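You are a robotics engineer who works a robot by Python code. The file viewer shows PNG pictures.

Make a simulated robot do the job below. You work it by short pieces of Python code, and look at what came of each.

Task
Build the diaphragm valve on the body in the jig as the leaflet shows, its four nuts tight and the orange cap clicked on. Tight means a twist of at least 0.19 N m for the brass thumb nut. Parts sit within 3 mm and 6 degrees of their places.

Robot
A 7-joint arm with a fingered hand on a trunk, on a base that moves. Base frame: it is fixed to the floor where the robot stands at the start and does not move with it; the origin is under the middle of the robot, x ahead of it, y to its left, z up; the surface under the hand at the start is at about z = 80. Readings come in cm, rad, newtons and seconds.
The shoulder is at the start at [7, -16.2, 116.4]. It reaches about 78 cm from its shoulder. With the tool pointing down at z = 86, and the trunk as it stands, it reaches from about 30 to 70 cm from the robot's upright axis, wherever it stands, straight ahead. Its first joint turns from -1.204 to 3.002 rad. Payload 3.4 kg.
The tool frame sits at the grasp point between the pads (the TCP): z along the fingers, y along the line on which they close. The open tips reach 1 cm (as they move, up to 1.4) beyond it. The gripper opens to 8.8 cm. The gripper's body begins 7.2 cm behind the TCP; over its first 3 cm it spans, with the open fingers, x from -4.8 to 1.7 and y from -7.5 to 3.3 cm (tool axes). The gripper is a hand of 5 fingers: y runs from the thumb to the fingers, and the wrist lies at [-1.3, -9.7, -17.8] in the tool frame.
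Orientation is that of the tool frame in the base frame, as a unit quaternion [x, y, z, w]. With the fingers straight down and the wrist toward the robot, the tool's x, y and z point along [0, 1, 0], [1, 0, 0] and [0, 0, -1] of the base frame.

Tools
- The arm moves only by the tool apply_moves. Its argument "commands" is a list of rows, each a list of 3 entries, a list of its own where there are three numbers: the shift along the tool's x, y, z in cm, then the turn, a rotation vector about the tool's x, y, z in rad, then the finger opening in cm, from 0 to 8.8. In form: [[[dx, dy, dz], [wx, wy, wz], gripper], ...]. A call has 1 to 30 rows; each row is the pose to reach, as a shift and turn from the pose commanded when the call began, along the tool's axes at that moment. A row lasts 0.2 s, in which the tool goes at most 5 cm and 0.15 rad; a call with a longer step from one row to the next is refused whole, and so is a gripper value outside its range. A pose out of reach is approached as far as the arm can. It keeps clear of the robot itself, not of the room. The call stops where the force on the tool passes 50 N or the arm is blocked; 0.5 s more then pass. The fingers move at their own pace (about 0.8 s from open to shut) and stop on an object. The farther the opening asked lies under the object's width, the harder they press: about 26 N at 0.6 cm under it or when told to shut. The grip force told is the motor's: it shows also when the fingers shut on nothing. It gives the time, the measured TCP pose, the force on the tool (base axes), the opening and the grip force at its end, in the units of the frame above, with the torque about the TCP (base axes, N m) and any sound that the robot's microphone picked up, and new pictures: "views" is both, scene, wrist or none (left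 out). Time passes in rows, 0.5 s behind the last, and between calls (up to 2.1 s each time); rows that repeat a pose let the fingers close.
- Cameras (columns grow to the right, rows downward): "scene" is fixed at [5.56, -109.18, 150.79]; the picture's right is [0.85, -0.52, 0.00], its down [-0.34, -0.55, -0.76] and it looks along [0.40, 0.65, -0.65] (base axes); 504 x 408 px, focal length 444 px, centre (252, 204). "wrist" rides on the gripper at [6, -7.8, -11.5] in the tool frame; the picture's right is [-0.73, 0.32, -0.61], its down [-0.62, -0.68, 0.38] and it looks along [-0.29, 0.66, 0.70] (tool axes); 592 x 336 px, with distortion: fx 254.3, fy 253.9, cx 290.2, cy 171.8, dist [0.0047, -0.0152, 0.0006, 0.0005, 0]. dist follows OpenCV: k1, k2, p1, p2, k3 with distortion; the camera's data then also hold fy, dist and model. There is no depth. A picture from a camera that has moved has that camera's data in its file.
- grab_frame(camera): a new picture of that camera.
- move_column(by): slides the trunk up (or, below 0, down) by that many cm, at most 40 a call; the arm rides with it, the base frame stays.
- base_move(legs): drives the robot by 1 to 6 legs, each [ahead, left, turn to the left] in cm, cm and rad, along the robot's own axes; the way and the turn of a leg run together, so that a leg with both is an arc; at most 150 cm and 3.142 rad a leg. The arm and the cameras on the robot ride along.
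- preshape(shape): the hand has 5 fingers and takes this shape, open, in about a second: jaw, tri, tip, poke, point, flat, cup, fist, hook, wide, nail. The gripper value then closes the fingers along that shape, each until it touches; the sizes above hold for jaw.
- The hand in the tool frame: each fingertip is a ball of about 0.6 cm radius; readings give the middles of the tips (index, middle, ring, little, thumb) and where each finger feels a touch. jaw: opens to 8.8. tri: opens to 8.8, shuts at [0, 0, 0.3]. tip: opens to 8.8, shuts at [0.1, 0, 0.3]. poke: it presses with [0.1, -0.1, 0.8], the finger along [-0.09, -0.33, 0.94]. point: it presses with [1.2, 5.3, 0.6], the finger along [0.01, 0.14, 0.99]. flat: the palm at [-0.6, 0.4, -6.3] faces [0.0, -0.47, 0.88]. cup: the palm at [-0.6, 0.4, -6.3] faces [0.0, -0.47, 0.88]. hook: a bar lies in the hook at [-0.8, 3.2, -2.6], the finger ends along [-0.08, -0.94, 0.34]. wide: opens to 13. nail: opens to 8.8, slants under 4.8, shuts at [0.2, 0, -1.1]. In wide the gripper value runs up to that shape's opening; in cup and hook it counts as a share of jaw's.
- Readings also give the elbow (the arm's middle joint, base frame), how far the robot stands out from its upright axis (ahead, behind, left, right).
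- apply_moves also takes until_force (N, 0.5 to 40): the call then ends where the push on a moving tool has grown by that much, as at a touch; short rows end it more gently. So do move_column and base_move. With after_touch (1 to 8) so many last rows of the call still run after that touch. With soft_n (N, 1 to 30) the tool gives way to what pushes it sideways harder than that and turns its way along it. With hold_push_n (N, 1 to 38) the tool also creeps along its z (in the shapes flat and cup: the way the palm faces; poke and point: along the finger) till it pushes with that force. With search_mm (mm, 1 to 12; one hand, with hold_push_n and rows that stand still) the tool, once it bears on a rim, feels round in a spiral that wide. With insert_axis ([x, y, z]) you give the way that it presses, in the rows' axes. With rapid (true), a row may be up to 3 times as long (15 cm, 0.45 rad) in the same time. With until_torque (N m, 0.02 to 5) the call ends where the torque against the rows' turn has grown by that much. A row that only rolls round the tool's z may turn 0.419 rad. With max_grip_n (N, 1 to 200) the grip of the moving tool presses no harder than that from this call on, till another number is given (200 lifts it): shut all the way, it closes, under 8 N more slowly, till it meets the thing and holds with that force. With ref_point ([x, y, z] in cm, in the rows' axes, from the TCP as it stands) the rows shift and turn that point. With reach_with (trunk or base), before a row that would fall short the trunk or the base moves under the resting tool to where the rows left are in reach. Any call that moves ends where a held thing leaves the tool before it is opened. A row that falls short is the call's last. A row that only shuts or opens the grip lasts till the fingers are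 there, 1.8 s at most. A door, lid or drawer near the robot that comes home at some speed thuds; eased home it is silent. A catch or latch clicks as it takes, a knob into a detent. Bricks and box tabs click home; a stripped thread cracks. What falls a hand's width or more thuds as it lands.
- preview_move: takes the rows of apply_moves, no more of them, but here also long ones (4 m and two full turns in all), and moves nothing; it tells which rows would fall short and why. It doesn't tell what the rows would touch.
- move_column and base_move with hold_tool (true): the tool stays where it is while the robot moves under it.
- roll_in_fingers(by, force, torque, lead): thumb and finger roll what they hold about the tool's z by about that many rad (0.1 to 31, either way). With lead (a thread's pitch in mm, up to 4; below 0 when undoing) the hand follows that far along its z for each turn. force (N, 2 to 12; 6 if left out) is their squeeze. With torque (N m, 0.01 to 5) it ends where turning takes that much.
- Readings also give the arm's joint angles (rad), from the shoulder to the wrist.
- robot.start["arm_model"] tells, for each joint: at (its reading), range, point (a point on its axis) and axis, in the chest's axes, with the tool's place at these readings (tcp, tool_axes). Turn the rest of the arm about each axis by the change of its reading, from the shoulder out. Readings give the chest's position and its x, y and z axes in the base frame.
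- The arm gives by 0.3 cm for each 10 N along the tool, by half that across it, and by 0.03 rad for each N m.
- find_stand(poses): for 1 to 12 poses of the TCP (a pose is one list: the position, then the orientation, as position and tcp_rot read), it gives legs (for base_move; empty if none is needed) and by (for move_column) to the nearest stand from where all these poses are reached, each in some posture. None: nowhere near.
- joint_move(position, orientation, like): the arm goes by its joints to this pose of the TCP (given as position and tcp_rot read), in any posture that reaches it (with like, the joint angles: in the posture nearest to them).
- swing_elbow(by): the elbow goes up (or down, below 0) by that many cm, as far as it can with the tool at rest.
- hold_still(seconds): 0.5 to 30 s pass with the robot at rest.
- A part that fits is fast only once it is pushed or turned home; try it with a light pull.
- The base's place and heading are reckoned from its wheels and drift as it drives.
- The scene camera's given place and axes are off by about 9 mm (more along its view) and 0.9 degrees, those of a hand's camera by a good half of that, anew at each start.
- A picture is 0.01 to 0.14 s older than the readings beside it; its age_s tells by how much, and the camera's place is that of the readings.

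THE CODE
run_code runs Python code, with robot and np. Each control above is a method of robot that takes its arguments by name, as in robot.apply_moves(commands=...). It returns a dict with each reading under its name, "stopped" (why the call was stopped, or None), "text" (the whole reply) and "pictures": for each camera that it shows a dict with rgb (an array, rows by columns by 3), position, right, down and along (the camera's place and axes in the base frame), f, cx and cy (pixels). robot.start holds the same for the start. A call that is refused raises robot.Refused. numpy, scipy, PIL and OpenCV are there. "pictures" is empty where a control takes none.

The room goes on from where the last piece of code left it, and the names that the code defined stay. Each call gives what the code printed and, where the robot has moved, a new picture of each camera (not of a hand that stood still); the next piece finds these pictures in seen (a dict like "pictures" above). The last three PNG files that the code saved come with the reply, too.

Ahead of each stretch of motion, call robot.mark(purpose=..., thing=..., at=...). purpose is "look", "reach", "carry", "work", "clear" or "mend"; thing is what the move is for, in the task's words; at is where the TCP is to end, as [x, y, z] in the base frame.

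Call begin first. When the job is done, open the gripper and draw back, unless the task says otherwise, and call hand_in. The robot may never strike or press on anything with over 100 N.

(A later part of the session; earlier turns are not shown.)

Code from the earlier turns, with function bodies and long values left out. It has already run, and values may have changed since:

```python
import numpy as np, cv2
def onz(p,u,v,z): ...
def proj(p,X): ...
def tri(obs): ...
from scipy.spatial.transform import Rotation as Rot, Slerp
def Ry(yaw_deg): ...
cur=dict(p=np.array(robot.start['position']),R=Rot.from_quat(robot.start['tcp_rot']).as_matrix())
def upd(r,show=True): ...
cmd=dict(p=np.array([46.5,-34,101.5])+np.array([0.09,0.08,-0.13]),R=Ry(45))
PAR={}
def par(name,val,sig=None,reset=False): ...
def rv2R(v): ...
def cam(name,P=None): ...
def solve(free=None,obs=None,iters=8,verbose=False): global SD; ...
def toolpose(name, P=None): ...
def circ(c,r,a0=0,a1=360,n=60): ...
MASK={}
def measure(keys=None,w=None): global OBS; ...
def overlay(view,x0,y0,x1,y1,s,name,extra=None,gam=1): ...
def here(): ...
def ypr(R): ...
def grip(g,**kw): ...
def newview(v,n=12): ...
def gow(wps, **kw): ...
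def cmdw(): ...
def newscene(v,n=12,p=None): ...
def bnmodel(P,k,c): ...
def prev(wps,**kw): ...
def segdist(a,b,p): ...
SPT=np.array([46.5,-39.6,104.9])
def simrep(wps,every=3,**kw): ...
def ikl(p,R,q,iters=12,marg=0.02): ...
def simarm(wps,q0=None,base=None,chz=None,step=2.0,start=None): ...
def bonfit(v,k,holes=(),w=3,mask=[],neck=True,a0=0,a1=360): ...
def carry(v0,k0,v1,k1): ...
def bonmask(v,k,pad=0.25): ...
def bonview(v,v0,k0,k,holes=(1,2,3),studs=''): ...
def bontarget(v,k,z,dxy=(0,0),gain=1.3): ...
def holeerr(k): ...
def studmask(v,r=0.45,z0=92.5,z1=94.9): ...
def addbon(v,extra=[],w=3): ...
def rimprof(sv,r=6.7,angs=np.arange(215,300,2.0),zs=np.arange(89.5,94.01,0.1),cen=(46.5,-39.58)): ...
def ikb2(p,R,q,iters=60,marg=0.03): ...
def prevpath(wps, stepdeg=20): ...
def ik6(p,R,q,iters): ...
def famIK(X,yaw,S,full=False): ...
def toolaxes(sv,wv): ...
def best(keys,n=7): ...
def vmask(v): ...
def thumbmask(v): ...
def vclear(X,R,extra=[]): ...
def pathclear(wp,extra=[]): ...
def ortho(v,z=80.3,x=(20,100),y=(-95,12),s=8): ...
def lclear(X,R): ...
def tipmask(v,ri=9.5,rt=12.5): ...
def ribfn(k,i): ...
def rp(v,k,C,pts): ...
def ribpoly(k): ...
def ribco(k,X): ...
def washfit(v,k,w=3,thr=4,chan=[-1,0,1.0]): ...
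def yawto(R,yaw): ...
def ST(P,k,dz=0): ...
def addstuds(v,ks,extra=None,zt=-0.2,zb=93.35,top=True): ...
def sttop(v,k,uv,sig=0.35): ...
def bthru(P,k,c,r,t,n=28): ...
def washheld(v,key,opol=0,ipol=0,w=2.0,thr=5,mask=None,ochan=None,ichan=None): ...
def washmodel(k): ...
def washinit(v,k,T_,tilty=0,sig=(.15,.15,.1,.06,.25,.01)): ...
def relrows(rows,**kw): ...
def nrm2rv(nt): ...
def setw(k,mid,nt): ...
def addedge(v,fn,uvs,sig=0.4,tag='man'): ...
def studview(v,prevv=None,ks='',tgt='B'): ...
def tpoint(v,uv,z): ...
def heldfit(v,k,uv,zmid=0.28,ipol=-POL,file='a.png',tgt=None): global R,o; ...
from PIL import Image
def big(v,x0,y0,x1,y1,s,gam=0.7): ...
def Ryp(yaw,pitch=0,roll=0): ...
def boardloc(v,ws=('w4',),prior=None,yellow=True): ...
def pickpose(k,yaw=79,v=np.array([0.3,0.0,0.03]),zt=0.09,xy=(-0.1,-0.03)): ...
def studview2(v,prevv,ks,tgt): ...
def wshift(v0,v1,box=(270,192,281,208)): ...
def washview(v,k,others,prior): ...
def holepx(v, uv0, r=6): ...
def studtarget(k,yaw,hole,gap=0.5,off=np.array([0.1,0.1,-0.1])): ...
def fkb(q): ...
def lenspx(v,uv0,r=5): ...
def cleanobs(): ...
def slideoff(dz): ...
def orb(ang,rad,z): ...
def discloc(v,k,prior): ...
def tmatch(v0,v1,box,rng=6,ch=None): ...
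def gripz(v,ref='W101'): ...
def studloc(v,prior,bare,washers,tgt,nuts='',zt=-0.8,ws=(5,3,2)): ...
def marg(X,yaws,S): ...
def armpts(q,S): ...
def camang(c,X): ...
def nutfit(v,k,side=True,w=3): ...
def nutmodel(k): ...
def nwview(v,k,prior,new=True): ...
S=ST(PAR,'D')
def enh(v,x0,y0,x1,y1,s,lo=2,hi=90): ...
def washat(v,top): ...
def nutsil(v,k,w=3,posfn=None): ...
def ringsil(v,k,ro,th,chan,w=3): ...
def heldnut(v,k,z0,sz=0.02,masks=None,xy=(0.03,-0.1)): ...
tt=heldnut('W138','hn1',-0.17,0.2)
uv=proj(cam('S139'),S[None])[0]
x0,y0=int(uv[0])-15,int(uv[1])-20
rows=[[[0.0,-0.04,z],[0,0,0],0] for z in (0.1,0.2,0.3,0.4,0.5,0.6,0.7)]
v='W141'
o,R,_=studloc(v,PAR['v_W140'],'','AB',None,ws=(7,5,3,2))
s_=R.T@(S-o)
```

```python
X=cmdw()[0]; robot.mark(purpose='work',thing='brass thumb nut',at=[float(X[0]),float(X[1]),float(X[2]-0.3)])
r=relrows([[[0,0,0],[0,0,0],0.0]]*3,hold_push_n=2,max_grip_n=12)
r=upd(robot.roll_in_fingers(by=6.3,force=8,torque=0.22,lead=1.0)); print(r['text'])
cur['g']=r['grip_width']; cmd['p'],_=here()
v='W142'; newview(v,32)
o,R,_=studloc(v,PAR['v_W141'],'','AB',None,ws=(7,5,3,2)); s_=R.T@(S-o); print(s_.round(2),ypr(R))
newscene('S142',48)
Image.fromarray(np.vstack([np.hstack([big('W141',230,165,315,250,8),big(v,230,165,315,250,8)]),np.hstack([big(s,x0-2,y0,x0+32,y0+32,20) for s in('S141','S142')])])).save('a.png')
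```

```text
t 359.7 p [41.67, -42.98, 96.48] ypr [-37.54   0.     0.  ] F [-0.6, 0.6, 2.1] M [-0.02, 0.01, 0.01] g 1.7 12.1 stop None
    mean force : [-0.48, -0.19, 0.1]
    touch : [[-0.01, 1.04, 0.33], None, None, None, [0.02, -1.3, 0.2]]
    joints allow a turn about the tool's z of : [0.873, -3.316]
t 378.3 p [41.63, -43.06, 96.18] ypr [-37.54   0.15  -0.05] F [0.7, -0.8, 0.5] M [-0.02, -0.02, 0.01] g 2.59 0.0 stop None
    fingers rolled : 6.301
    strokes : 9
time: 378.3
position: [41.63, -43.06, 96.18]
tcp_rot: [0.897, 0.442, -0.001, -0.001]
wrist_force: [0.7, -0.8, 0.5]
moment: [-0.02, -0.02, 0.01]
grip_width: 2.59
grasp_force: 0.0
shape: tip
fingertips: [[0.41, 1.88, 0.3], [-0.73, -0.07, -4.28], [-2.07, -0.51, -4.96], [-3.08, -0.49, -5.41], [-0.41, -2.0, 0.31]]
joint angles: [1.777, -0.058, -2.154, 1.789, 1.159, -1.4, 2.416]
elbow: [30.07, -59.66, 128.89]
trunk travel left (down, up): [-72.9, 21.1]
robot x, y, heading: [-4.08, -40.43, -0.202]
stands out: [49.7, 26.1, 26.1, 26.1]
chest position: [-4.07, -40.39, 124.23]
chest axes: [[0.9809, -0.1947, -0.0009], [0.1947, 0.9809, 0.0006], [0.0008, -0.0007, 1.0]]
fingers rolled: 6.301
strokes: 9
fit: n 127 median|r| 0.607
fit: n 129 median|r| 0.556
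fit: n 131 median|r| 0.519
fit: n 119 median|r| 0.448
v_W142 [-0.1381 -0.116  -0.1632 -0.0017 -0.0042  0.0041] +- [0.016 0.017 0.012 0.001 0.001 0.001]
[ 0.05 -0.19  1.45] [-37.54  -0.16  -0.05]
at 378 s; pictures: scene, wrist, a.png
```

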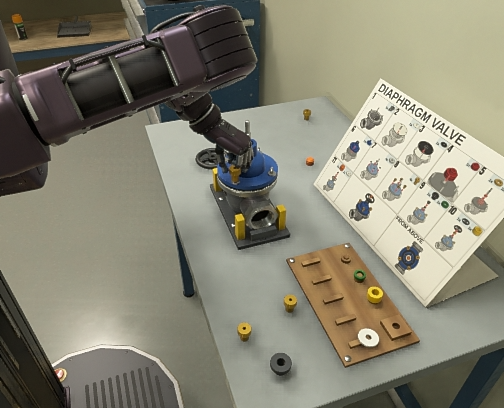

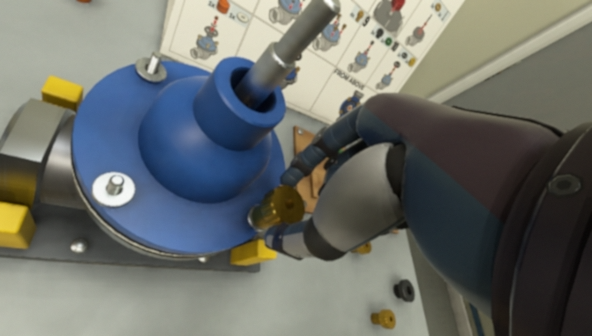

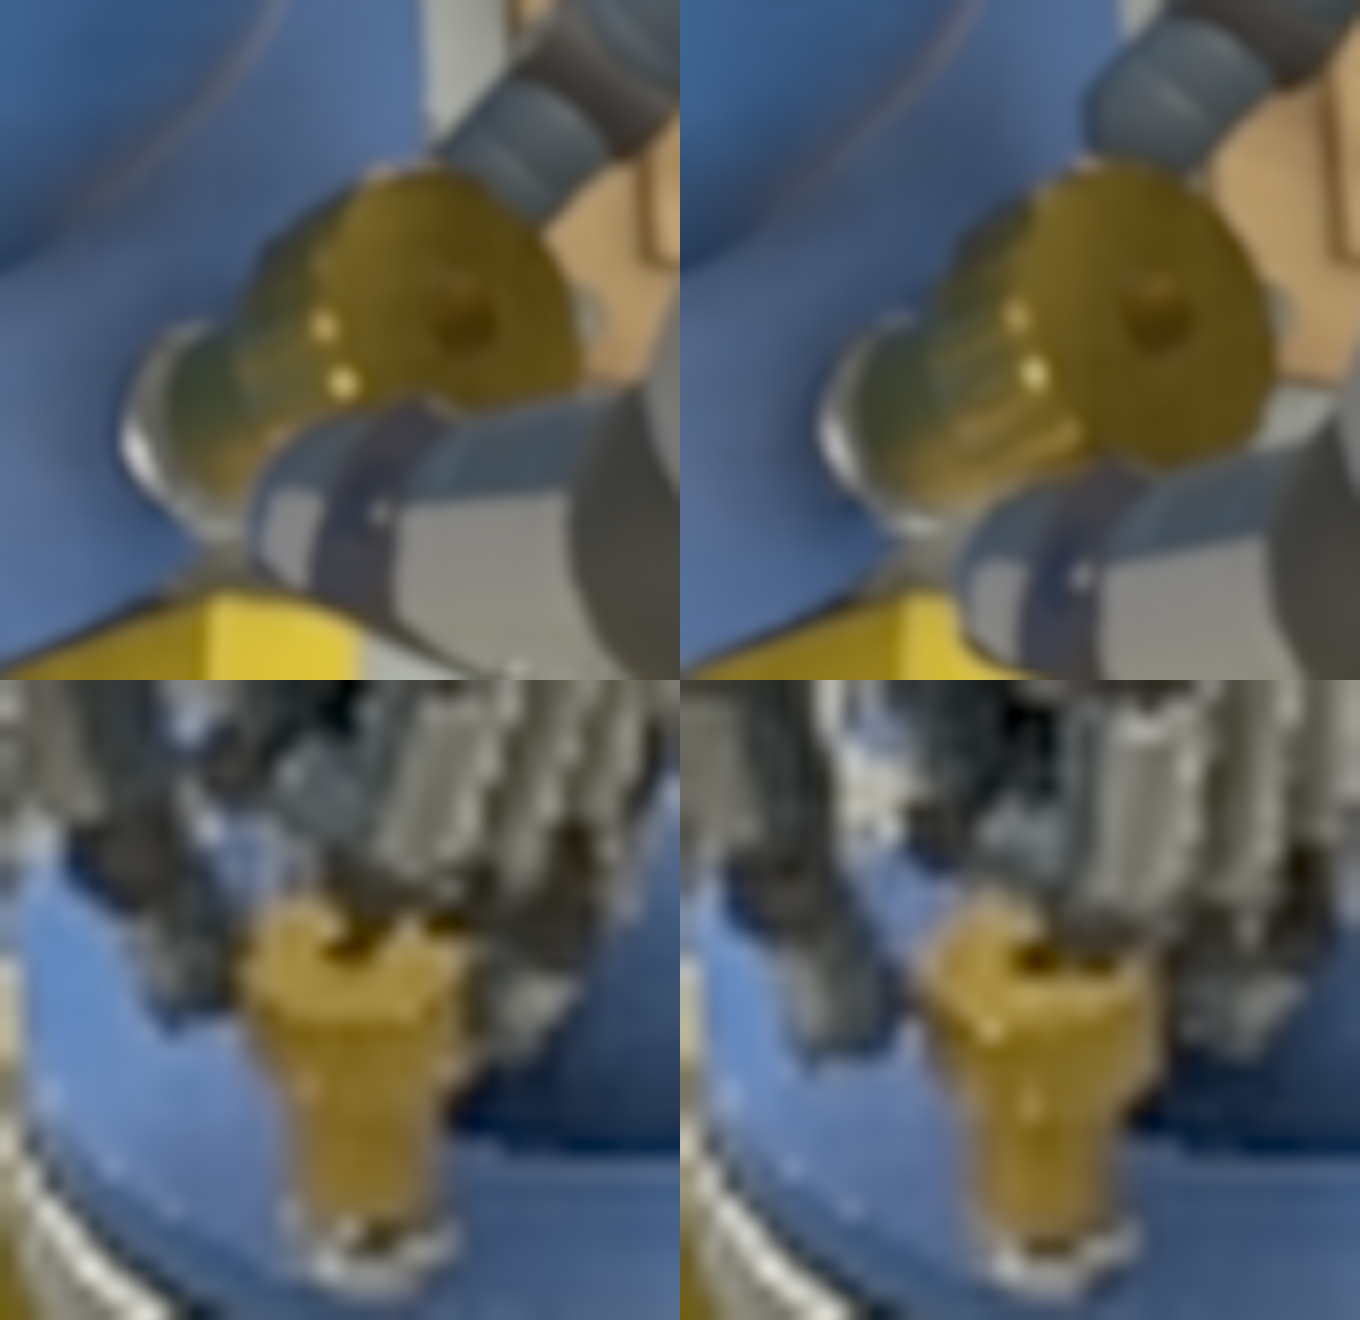

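```python
r=upd(robot.roll_in_fingers(by=20,force=8,torque=0.24,lead=1.0)); print(r['text'])
cur['g']=r['grip_width']; cmd['p'],Rh_=here(); print(ypr(Rh_))
v='W143'; newview(v,32)
o,R,_=studloc(v,PAR['v_W142'],'','AB',None,ws=(7,5,3,2)); s_=R.T@(S-o); print(s_.round(2),ypr(R))
newscene('S143',48)
Image.fromarray(np.vstack([np.hstack([big('W142',230,165,315,250,8),big(v,230,165,315,250,8)]),np.hstack([big(s,x0-2,y0,x0+32,y0+32,20) for s in('S142','S143')])])).save('a.png')
```

```text
t 449.7 p [41.64, -43.0, 97.39] ypr [78.52 -0.95 -0.25] F [-0.5, -0.2, 0.2] M [0.0, -0.01, -0.02] g 0.0 9.0 stop the grip shut on nothing
    mean force : [-0.02, -0.1, -0.01]
    fingers rolled : 15.708
    strokes : 22
time: 449.7
position: [41.64, -43.0, 97.39]
tcp_rot: [0.1, 0.995, 0.008, 0.003]
wrist_force: [-0.5, -0.2, 0.2]
mean force: [-0.02, -0.1, -0.01]
moment: [0.0, -0.01, -0.02]
grip_width: 0.0
grasp_force: 9.0
shape: tip
fingertips: [[0.23, 0.09, 0.33], [-0.71, -0.18, -4.92], [-2.11, -0.3, -5.5], [-3.09, -0.51, -5.89], [-0.25, -0.51, 0.19]]
joint angles: [1.936, 0.166, -2.471, 1.672, -0.079, 0.281, 1.747]
elbow: [27.75, -66.68, 133.07]
trunk travel left (down, up): [-73.1, 20.9]
robot x, y, heading: [-4.08, -40.43, -0.202]
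stands out: [51.2, 26.1, 26.1, 26.3]
chest position: [-4.17, -40.51, 124.4]
chest axes: [[0.9809, -0.1947, -0.001], [0.1947, 0.9809, 0.0009], [0.0008, -0.0011, 1.0]]
fingers rolled: 15.708
strokes: 22
stopped: the grip shut on nothing
[78.54 -0.97 -0.24]
fit: n 72 median|r| 0.427
fit: n 69 median|r| 0.418
fit: n 70 median|r| 0.378
fit: n 70 median|r| 0.361
v_W143 [-0.1521 -0.1201 -0.1843 -0.0019 -0.0034  0.0042] +- [0.033 0.036 0.034 0.002 0.002 0.002]
[ 0.11 -0.02  2.5 ] [78.53 -0.9  -0.46]
at 450 s; pictures: scene, wrist, a.png
```

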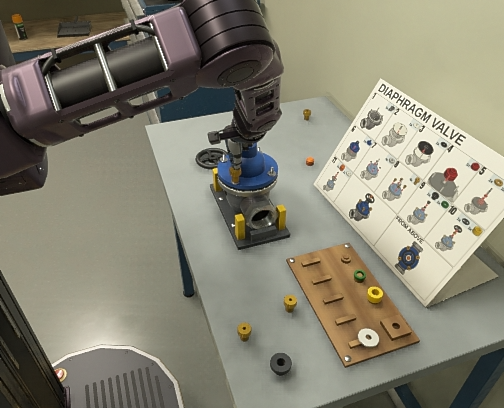

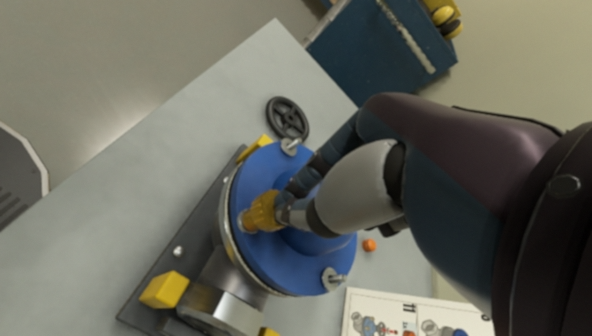

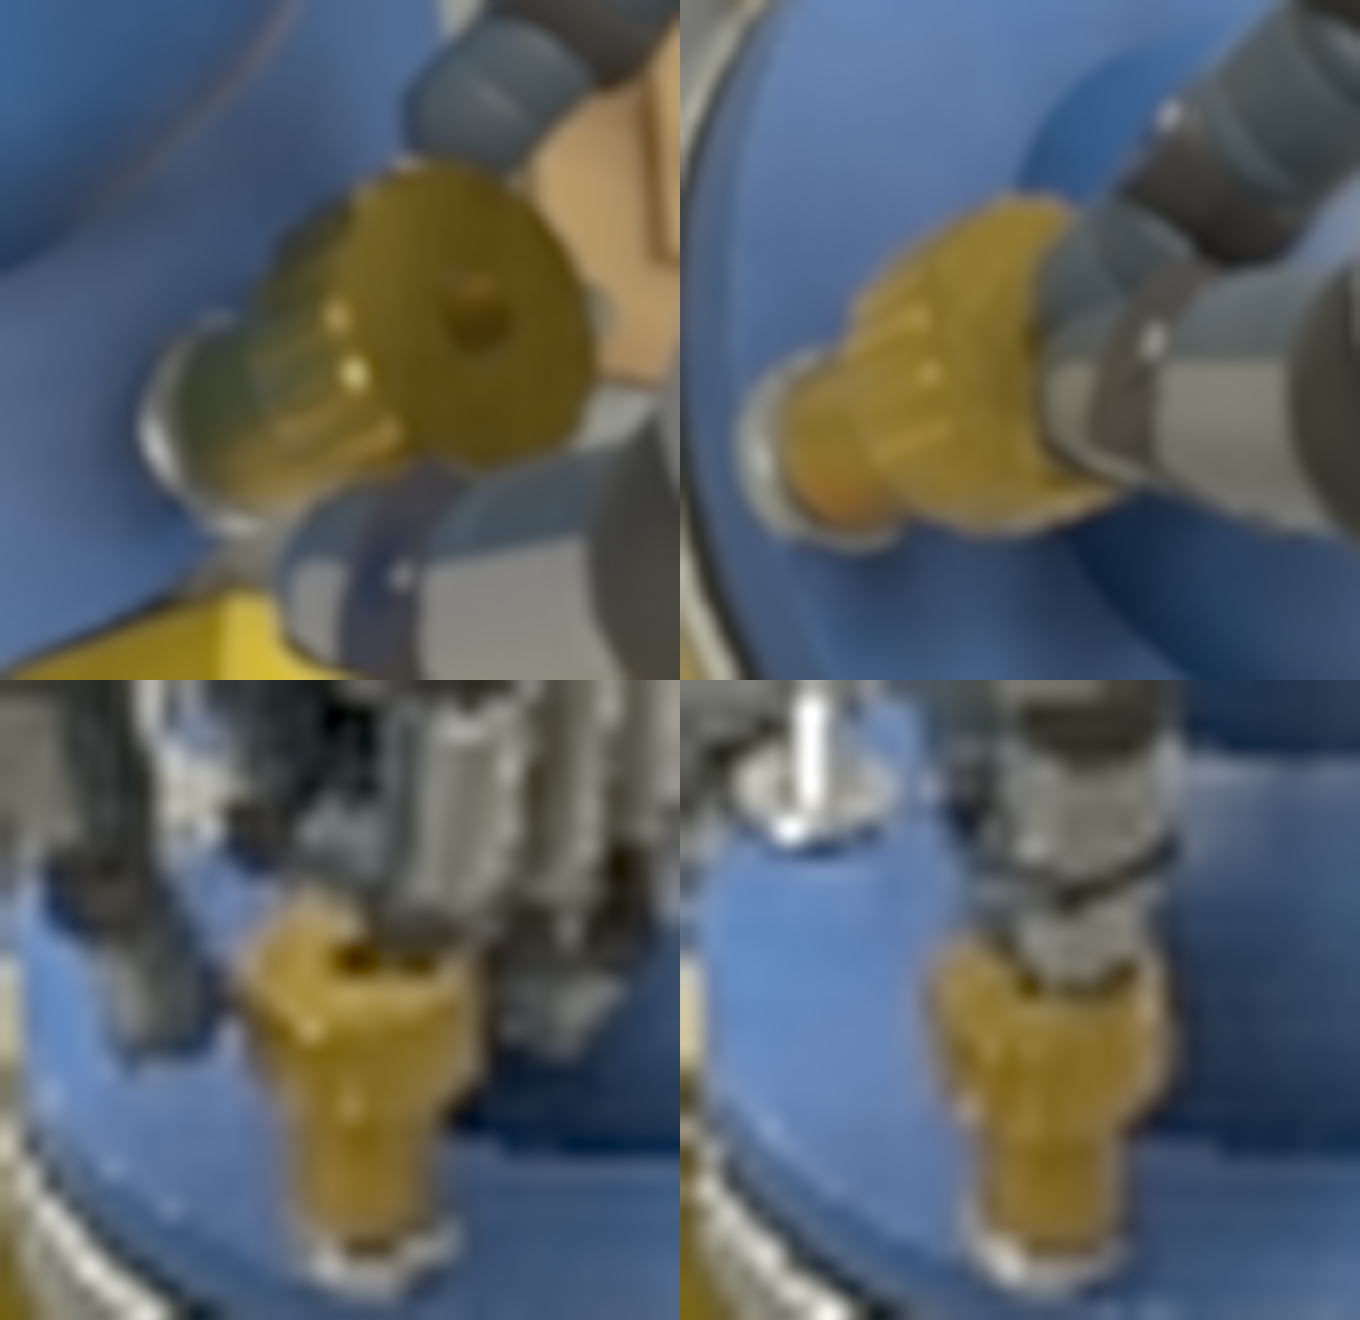

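```python
Image.fromarray(np.hstack([big(s,200,95,300,215,7,0.8) for s in('S142','S143')])).save('a.png')
Image.fromarray(big('W143',120,100,400,336,4,0.8)).save('b.png')
o,R=toolpose('W143'); print(o,(R.T@(SPT-o)).round(2),vclear(o,R))
print(cur['r']['text'][-600:])
print(cmd)
```

```text
[ 41.65012387 -42.82884845  97.24222765] [-4.17  4.25 -7.56] (np.float64(0.0425603928322984), np.int64(15))
-0.01, -0.02]
grip_width: 0.0
grasp_force: 9.0
shape: tip
fingertips: [[0.23, 0.09, 0.33], [-0.71, -0.18, -4.92], [-2.11, -0.3, -5.5], [-3.09, -0.51, -5.89], [-0.25, -0.51, 0.19]]
joint angles: [1.936, 0.166, -2.471, 1.672, -0.079, 0.281, 1.747]
elbow: [27.75, -66.68, 133.07]
trunk travel left (down, up): [-73.1, 20.9]
robot x, y, heading: [-4.08, -40.43, -0.202]
stands out: [51.2, 26.1, 26.1, 26.3]
chest position: [-4.17, -40.51, 124.4]
chest axes: [[0.9809, -0.1947, -0.001], [0.1947, 0.9809, 0.0009], [0.0008, -0.0011, 1.0]]
fingers rolled: 15.708
strokes: 22
stopped: the grip shut on nothing
{'p': array([ 41.7561037 , -42.95324325,  97.41327828]), 'R': array([[ 0.61225709,  0.79065875,  0.        ],
       [ 0.79065875, -0.61225709,  0.        ],
       [ 0.        ,  0.        , -1.        ]])}
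at 450 s; pictures: a.png, b.png
```

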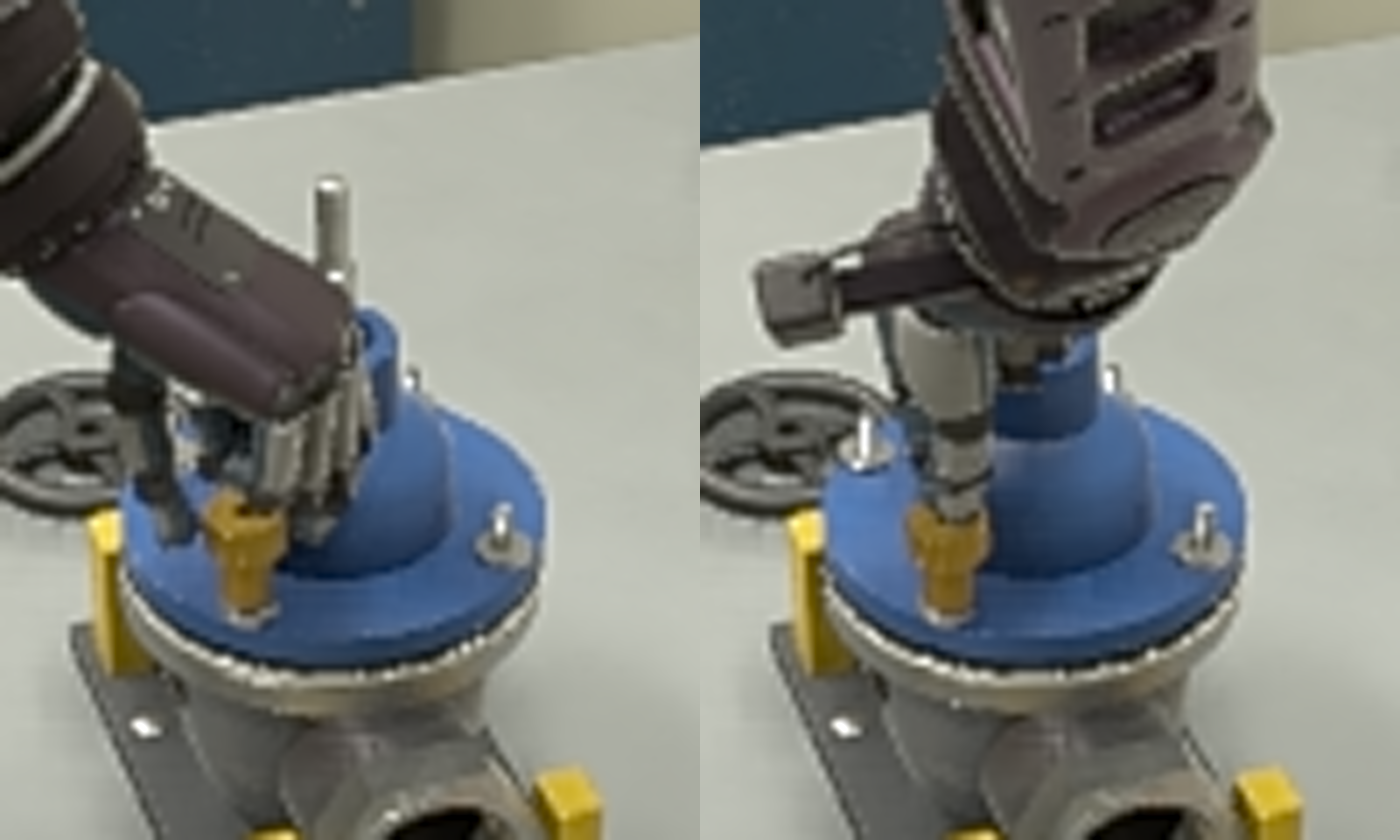

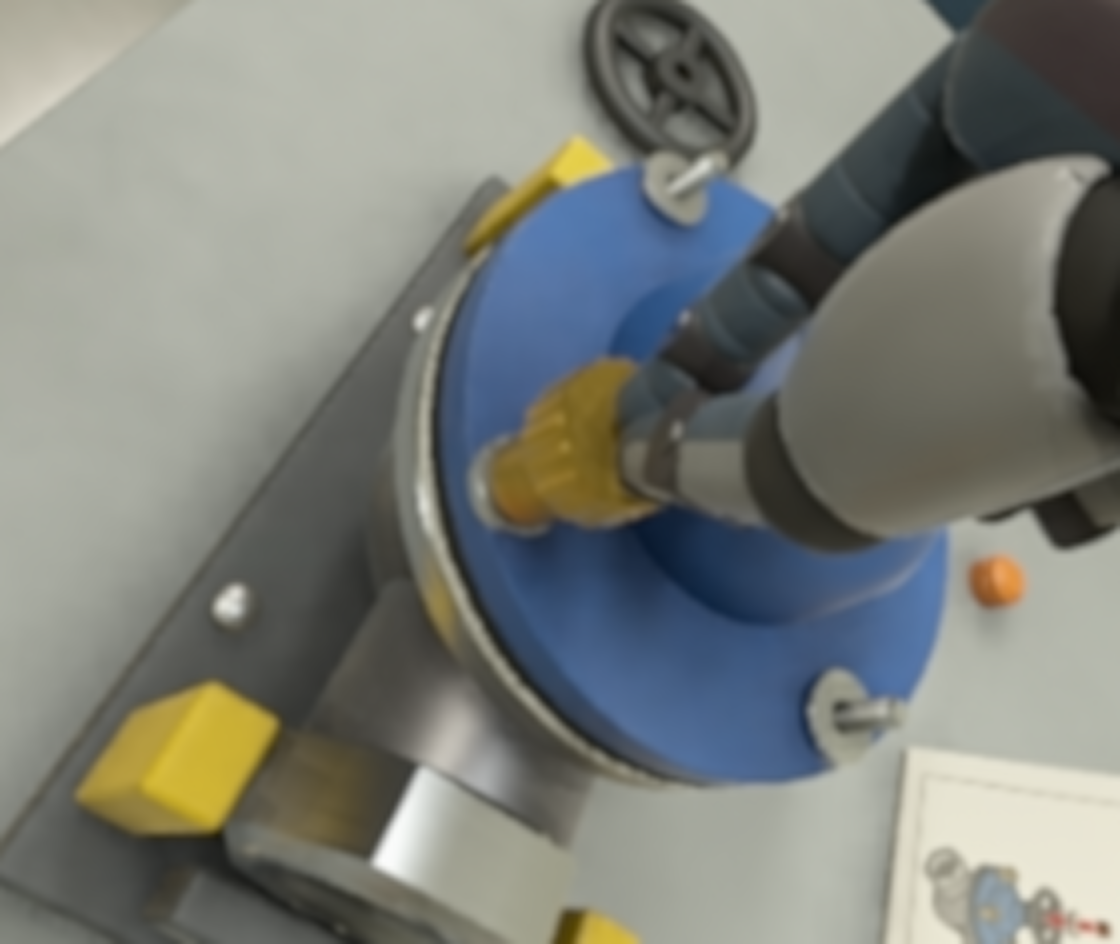

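```python
cmd['p'],cmd['R']=here()
pc,Rc_=cmdw(); print(pc,ypr(Rc_))
Rt=Ry(-25); NT=96.27
XT=np.array([S[0],S[1],NT])-Rt@np.array([0.02,-0.12,-0.22])-np.array([-0.12,-0.12,-0.12])
away=np.array([-0.82,-0.57,0])
wp=[(pc+1.6*away+[0,0,0.6],Rc_,1.0),(pc+2.8*away+[0,0,1.0],Ry(55),2.5),(pc+2.8*away+[0,0,1.0],Ry(10),3.6),(XT+0.6*away+[0,0,1.9],Rt,3.8),(XT+[0,0,1.2],Rt,3.8)]
pathclear(wp); print(XT,prev(wp+[(XT,Rt,3),(XT,Ry(-55),3),(XT,Ry(-80),3)])[:600].split('fingertips')[0])
for yaw in (-20,-25,-40,-60,-80,-90): print(yaw,vclear(XT,Ry(yaw)))
```

```text
[ 41.79192508 -42.71974436  97.41327828] [78.29 -0.97 -0.24]
clear [(-0.0, 14), (1.5, 15), (3.0, 7), (2.4, 6), (1.7, 6)] elbow 39.4 fore 17.4
[ 41.78079496 -42.74321673  96.17      ] every row is in reach

-20 (np.float64(1.156070666707921), np.int64(7))
-25 (np.float64(1.4665734121782448), np.int64(7))
-40 (np.float64(1.7228654792008569), np.int64(5))
-60 (np.float64(2.0237991161599505), np.int64(0))
-80 (np.float64(1.5957002791841195), np.int64(0))
-90 (np.float64(1.3537735882174653), np.int64(1))
at 450 s; pictures: scene, wrist
```

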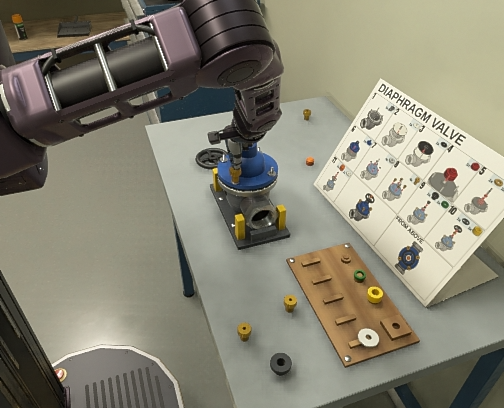

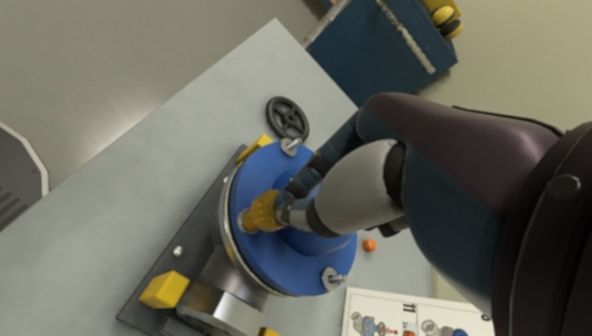

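```python
robot.mark(purpose='mend',thing='brass thumb nut',at=[float(x) for x in XT])
r=gow(wp,v=1.2,w=0.13,rnd=0.8,max_grip_n=200)
print(r['joint angles'],r['elbow'],r['fingertips'])
v='W144'; newview(v,32)
o,R,_=studloc(v,PAR['v_W142'],'','AB',None,nuts='D',ws=(9,7,5,3,2)); s_=R.T@(S-o); print(s_.round(2),ypr(R))
par('nD',[S[0],S[1],96.3],[.02,.02,.3],reset=True)
overlay(v,60,0,340,280,4,'a.png',extra=[circ(ST(PAR,k),0.21,0,359) for k in 'ABC']+nutmodel('nD')+[circ([46.5,-39.6,104.85],0.45,0,359),circ([46.5,-39.6,101.9],0.7,0,359)])
```

```text
t 453.5 p [41.61, -43.02, 97.36] ypr [-24.65   0.19   0.12] F [-0.2, 0.3, -0.3] M [0.01, 0.02, 0.0] g 3.86 0.1 stop None
    joints allow a turn about the tool's z of : [1.047, -1.571]
[1.812, 0.005, -2.162, 1.885, 1.049, -1.306, 2.283] [29.47, -60.96, 130.39] [[0.01, 2.51, 0.28], [-0.68, -0.31, -3.91], [-2.04, -0.6, -4.55], [-2.91, -0.7, -5.27], [-0.03, -2.47, 0.2]]
fit: n 126 median|r| 0.233
fit: n 127 median|r| 0.246
fit: n 126 median|r| 0.241
fit: n 125 median|r| 0.233
fit: n 123 median|r| 0.219
v_W144 [-0.1624 -0.145  -0.1355 -0.0036 -0.0033  0.0031] +- [0.018 0.02  0.015 0.001 0.001 0.001]
[ 0.17 -0.08  2.49] [-24.7   -0.08  -0.02]
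at 454 s; pictures: scene, wrist, a.png
```

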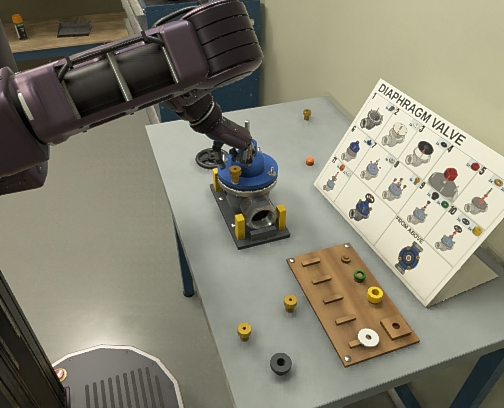

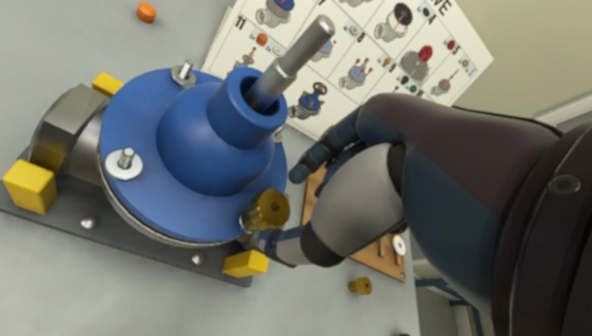

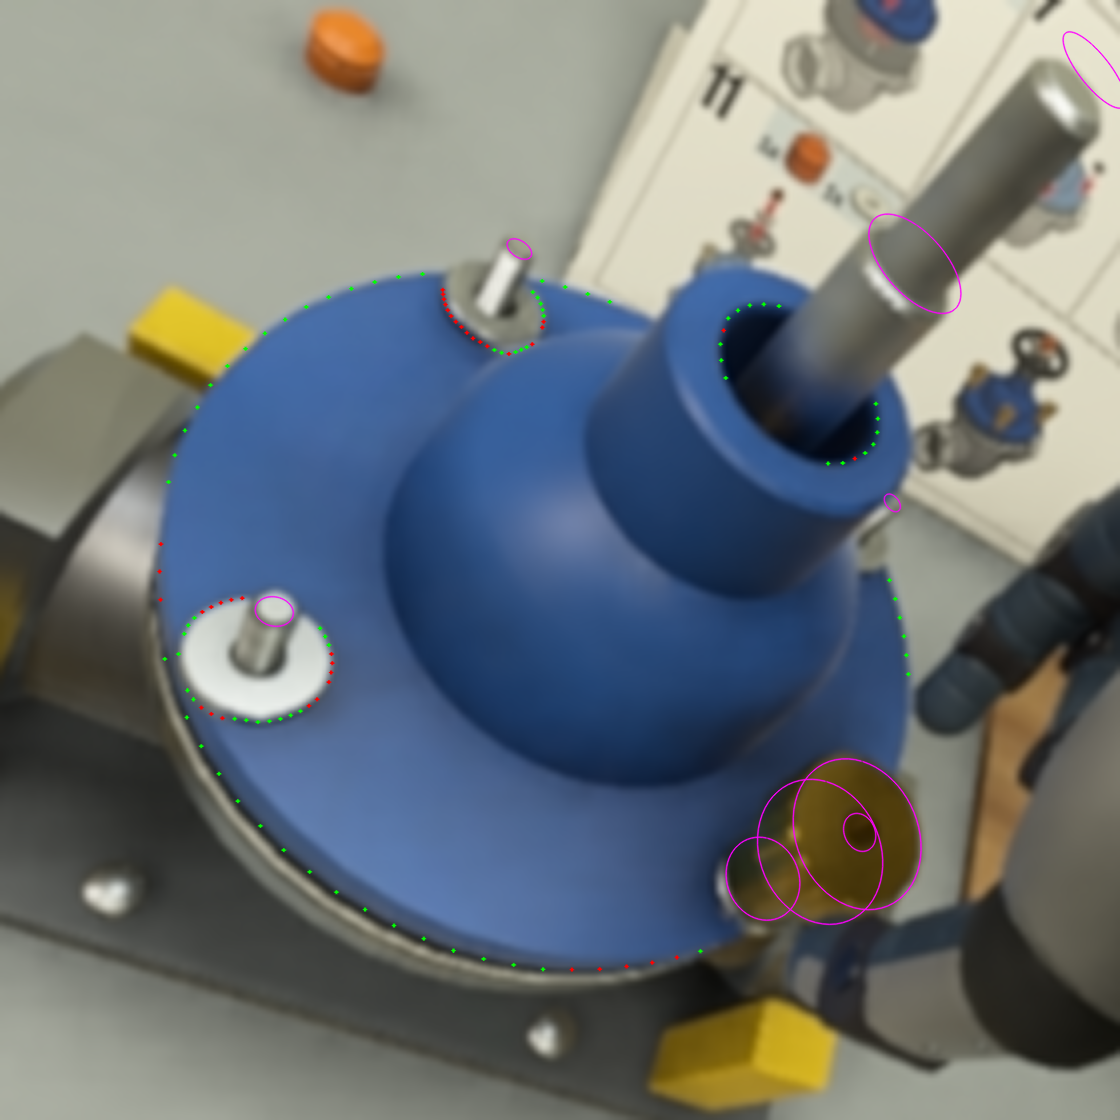

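```python
print(onz(cam('W139'),296.5,37.8,104.8).round(2),onz(cam('W144'),326.5,24.5,104.8).round(2),tri([(cam('W139'),296.5,37.8),(cam('W144'),326.5,24.5)]))
d=s_-[0.02,-0.05,1.56-0.24]; print(d)
r=relrows([[[float(d[0]),float(d[1]),0.6],[0,0,0],3.4],[[float(x) for x in d],[0,0,0],3.0]])
robot.mark(purpose='work',thing='brass thumb nut',at=[float(x) for x in XT])
r=grip(0); print(r['fingertips'])
def twist(ang,step=0.03,tq=0.22,ref=(0.02,-0.05,0.3),g=0,hold=0):
    n=int(round(ang/step)); rows=[[[0,0,0],[0,0,float(step*(i+1))],float(g)] for i in range(n)]; rows+=[rows[-1]]*hold
    kw={'until_torque':tq} if tq else {}
    r=upd(robot.apply_moves(commands=rows,ref_point=[float(x) for x in ref],**kw))
    cmd['p'],Rh=here(); cmd['R']=cmd['R']@rv2R([0,0,(Rot.from_matrix(cmd['R'].T@Rh).as_rotvec()[2] if r['stopped'] else n*step)]); return r
newview('W145',12)
r=twist(0.6,0.03,0.22)
print(r['text'][-400:])
newview('W146',12)
Image.fromarray(np.hstack([big(v,230,165,315,250,8) for v in('W145','W146')])).save('a.png')
```

```text
[ 46.04 -39.14 104.8 ] [ 45.66 -39.18 104.8 ] (array([ 46.90483741, -39.80340432, 104.29196756]), [array([ 0.2, -0.1]), array([-0.2,  0.1])])
[ 0.15261029 -0.03351412  1.17468856]
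t 454.4 p [41.67, -42.67, 96.08] ypr [-24.49   0.19   0.12] F [0.0, -0.4, 0.1] M [0.01, -0.01, 0.01] g 2.8 0.0 stop None
    joints allow a turn about the tool's z of : [1.047, -1.571]
t 455.4 p [41.72, -42.84, 95.98] ypr [-24.34   0.1    0.06] F [0.6, -0.1, 0.5] M [0.02, 0.0, 0.0] g 1.82 26.0 stop None
    mean force : [0.38, -0.08, 0.07]
    touch : [[0.04, 1.1, 0.32], None, None, None, [0.0, -1.19, 0.11]]
    joints allow a turn about the tool's z of : [1.047, -1.571]
[[0.07, 1.27, 0.29], [-0.72, -0.26, -4.11], [-2.09, -0.6, -4.87], [-2.99, -0.75, -5.41], [-0.03, -1.5, 0.2]]
t 461.0 p [41.69, -42.85, 95.99] ypr [-58.68   0.11   0.03] F [2.9, -0.2, -0.2] M [-0.03, 0.02, 0.18] g 1.44 26.4 stop None
    touch : [[0.02, 1.17, 0.32], None, None, None, [0.06, -1.16, 0.12]]
    joints allow a turn about the tool's z of : [0.524, -3.665]
: [1.808, -0.197, -2.224, 1.613, 1.445, -1.422, 2.63]
elbow: [29.97, -54.92, 129.82]
joints allow a turn about the tool's z of: [0.524, -3.665]
trunk travel left (down, up): [-73.1, 20.9]
robot x, y, heading: [-4.08, -40.43, -0.202]
stands out: [49.1, 26.1, 26.1, 26.1]
chest position: [-4.02, -40.47, 124.61]
chest axes: [[0.9809, -0.1947, -0.0018], [0.1947, 0.9809, 0.0005], [0.0016, -0.0008, 1.0]]
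at 461 s; pictures: scene, wrist, a.png
```

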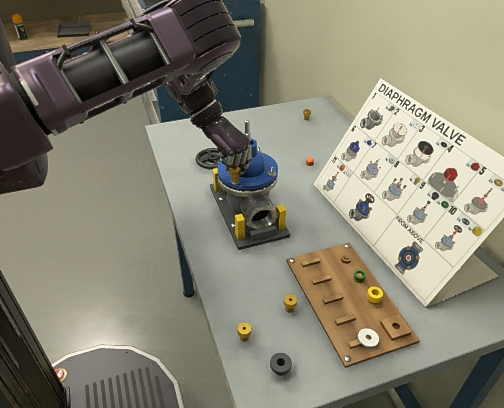

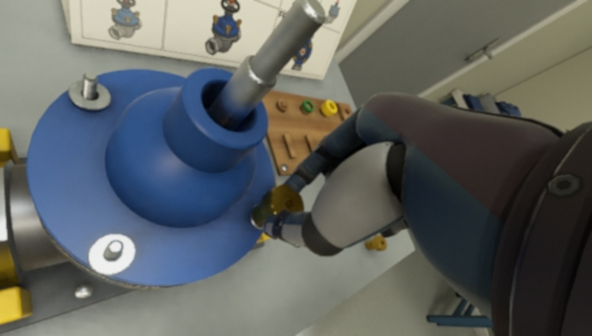

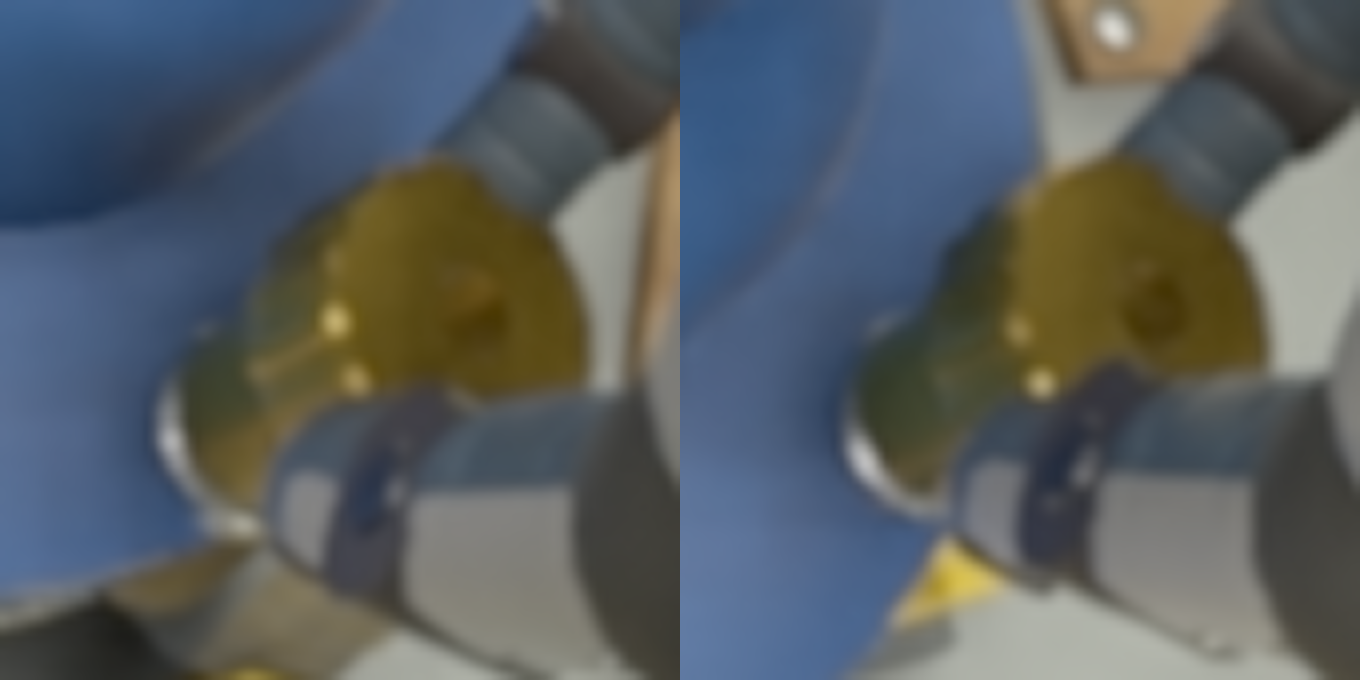

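```python
Ms=[]
for i in range(4):
    r=twist(0.09,0.03,0.1); Ms.append(r['moment'][2])
    if r['stopped'] or r['moment'][2]>=0.25: break
print(Ms)
newscene('S147',48); newview('W147',16)
Image.fromarray(np.hstack([big(s,232,108,268,160,12,0.8) for s in('S94','S142','S147')])).save('a.png')
```

```text
t 461.9 p [41.7, -42.85, 95.97] ypr [-63.76   0.2    0.16] F [2.9, -0.8, 0.2] M [0.02, -0.01, 0.18] g 1.44 25.9 stop None
    touch : [[0.04, 1.16, 0.26], None, None, None, [0.0, -1.2, 0.17]]
    joints allow a turn about the tool's z of : [0.524, -3.84]
t 462.7 p [41.72, -42.84, 95.96] ypr [-68.91   0.07   0.25] F [3.3, -1.4, 0.7] M [0.0, -0.02, 0.16] g 1.44 25.9 stop None
    touch : [[0.04, 1.2, 0.3], None, None, None, [0.02, -1.24, 0.22]]
    joints allow a turn about the tool's z of : [0.349, -3.84]
t 463.7 p [41.69, -42.84, 95.96] ypr [-74.13  -0.1   -0.13] F [3.0, -2.2, 0.7] M [0.01, 0.03, 0.2] g 1.43 25.5 stop None
    touch : [[0.02, 1.2, 0.28], None, None, None, [0.08, -1.2, 0.2]]
    joints allow a turn about the tool's z of : [0.349, -4.014]
t 464.5 p [41.68, -42.85, 95.98] ypr [-79.09   0.     0.  ] F [3.5, -2.2, -0.6] M [-0.03, -0.02, 0.22] g 1.42 25.8 stop None
    touch : [[0.05, 1.14, 0.34], None, None, None, [0.07, -1.24, 0.3]]
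    joints allow a turn about the tool's z of : [0.175, -4.014]
[0.18, 0.16, 0.2, 0.22]
at 464 s; pictures: scene, wrist, a.png
```

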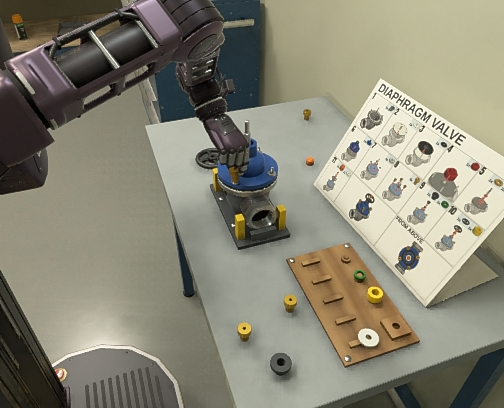

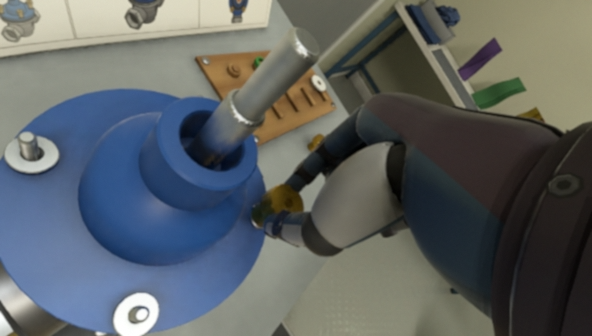

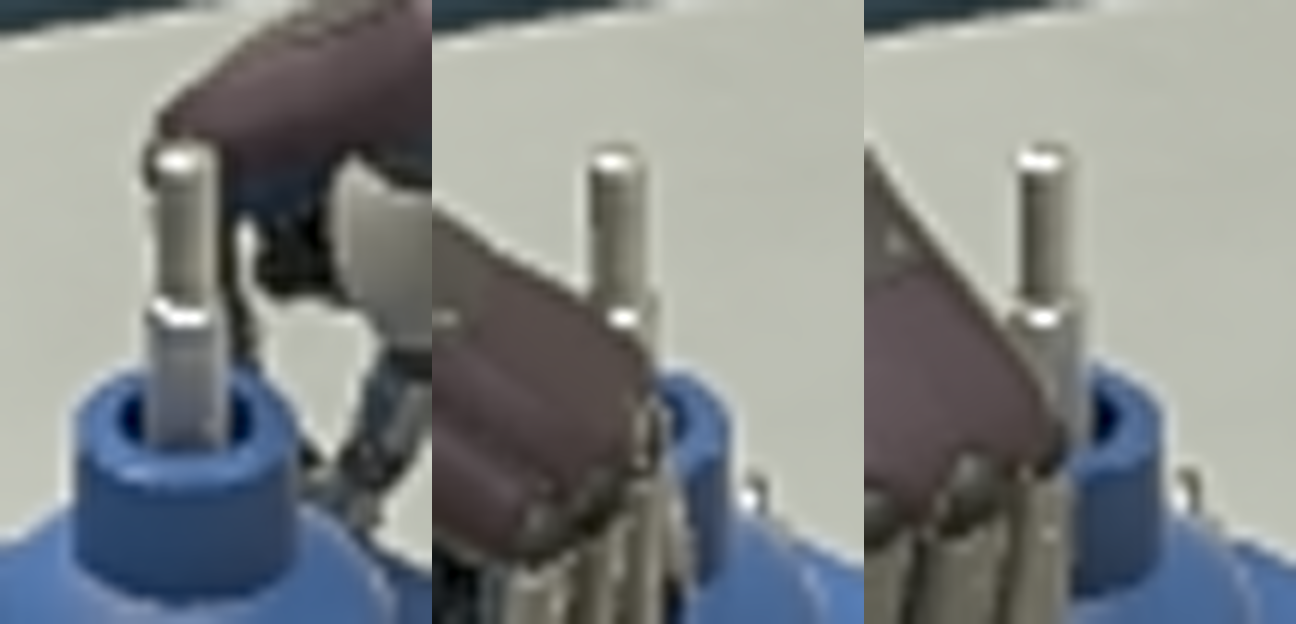

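```python
Ms=[upd(robot.hold_still(seconds=0.5),show=False)['moment'][2] for i in range(6)]; print(Ms,np.mean(Ms))
ims=[enh(v,250,178,310,230,12,2,75) for v in('W145','W146','W147')]
Image.fromarray(np.vstack([np.hstack(ims[:2]),np.hstack([ims[2],enh('W138',250,178,310,230,12,2,75)])])).save('a.png')
Image.fromarray(np.hstack([enh('W107',60,118,145,196,8,2,98),enh('W127',0,205,45,283,8,2,98)])).save('b.png')
```

```text
[0.21, 0.2, 0.14, 0.16, 0.15, 0.1] 0.16
at 468 s; pictures: scene, wrist, a.png, b.png
```

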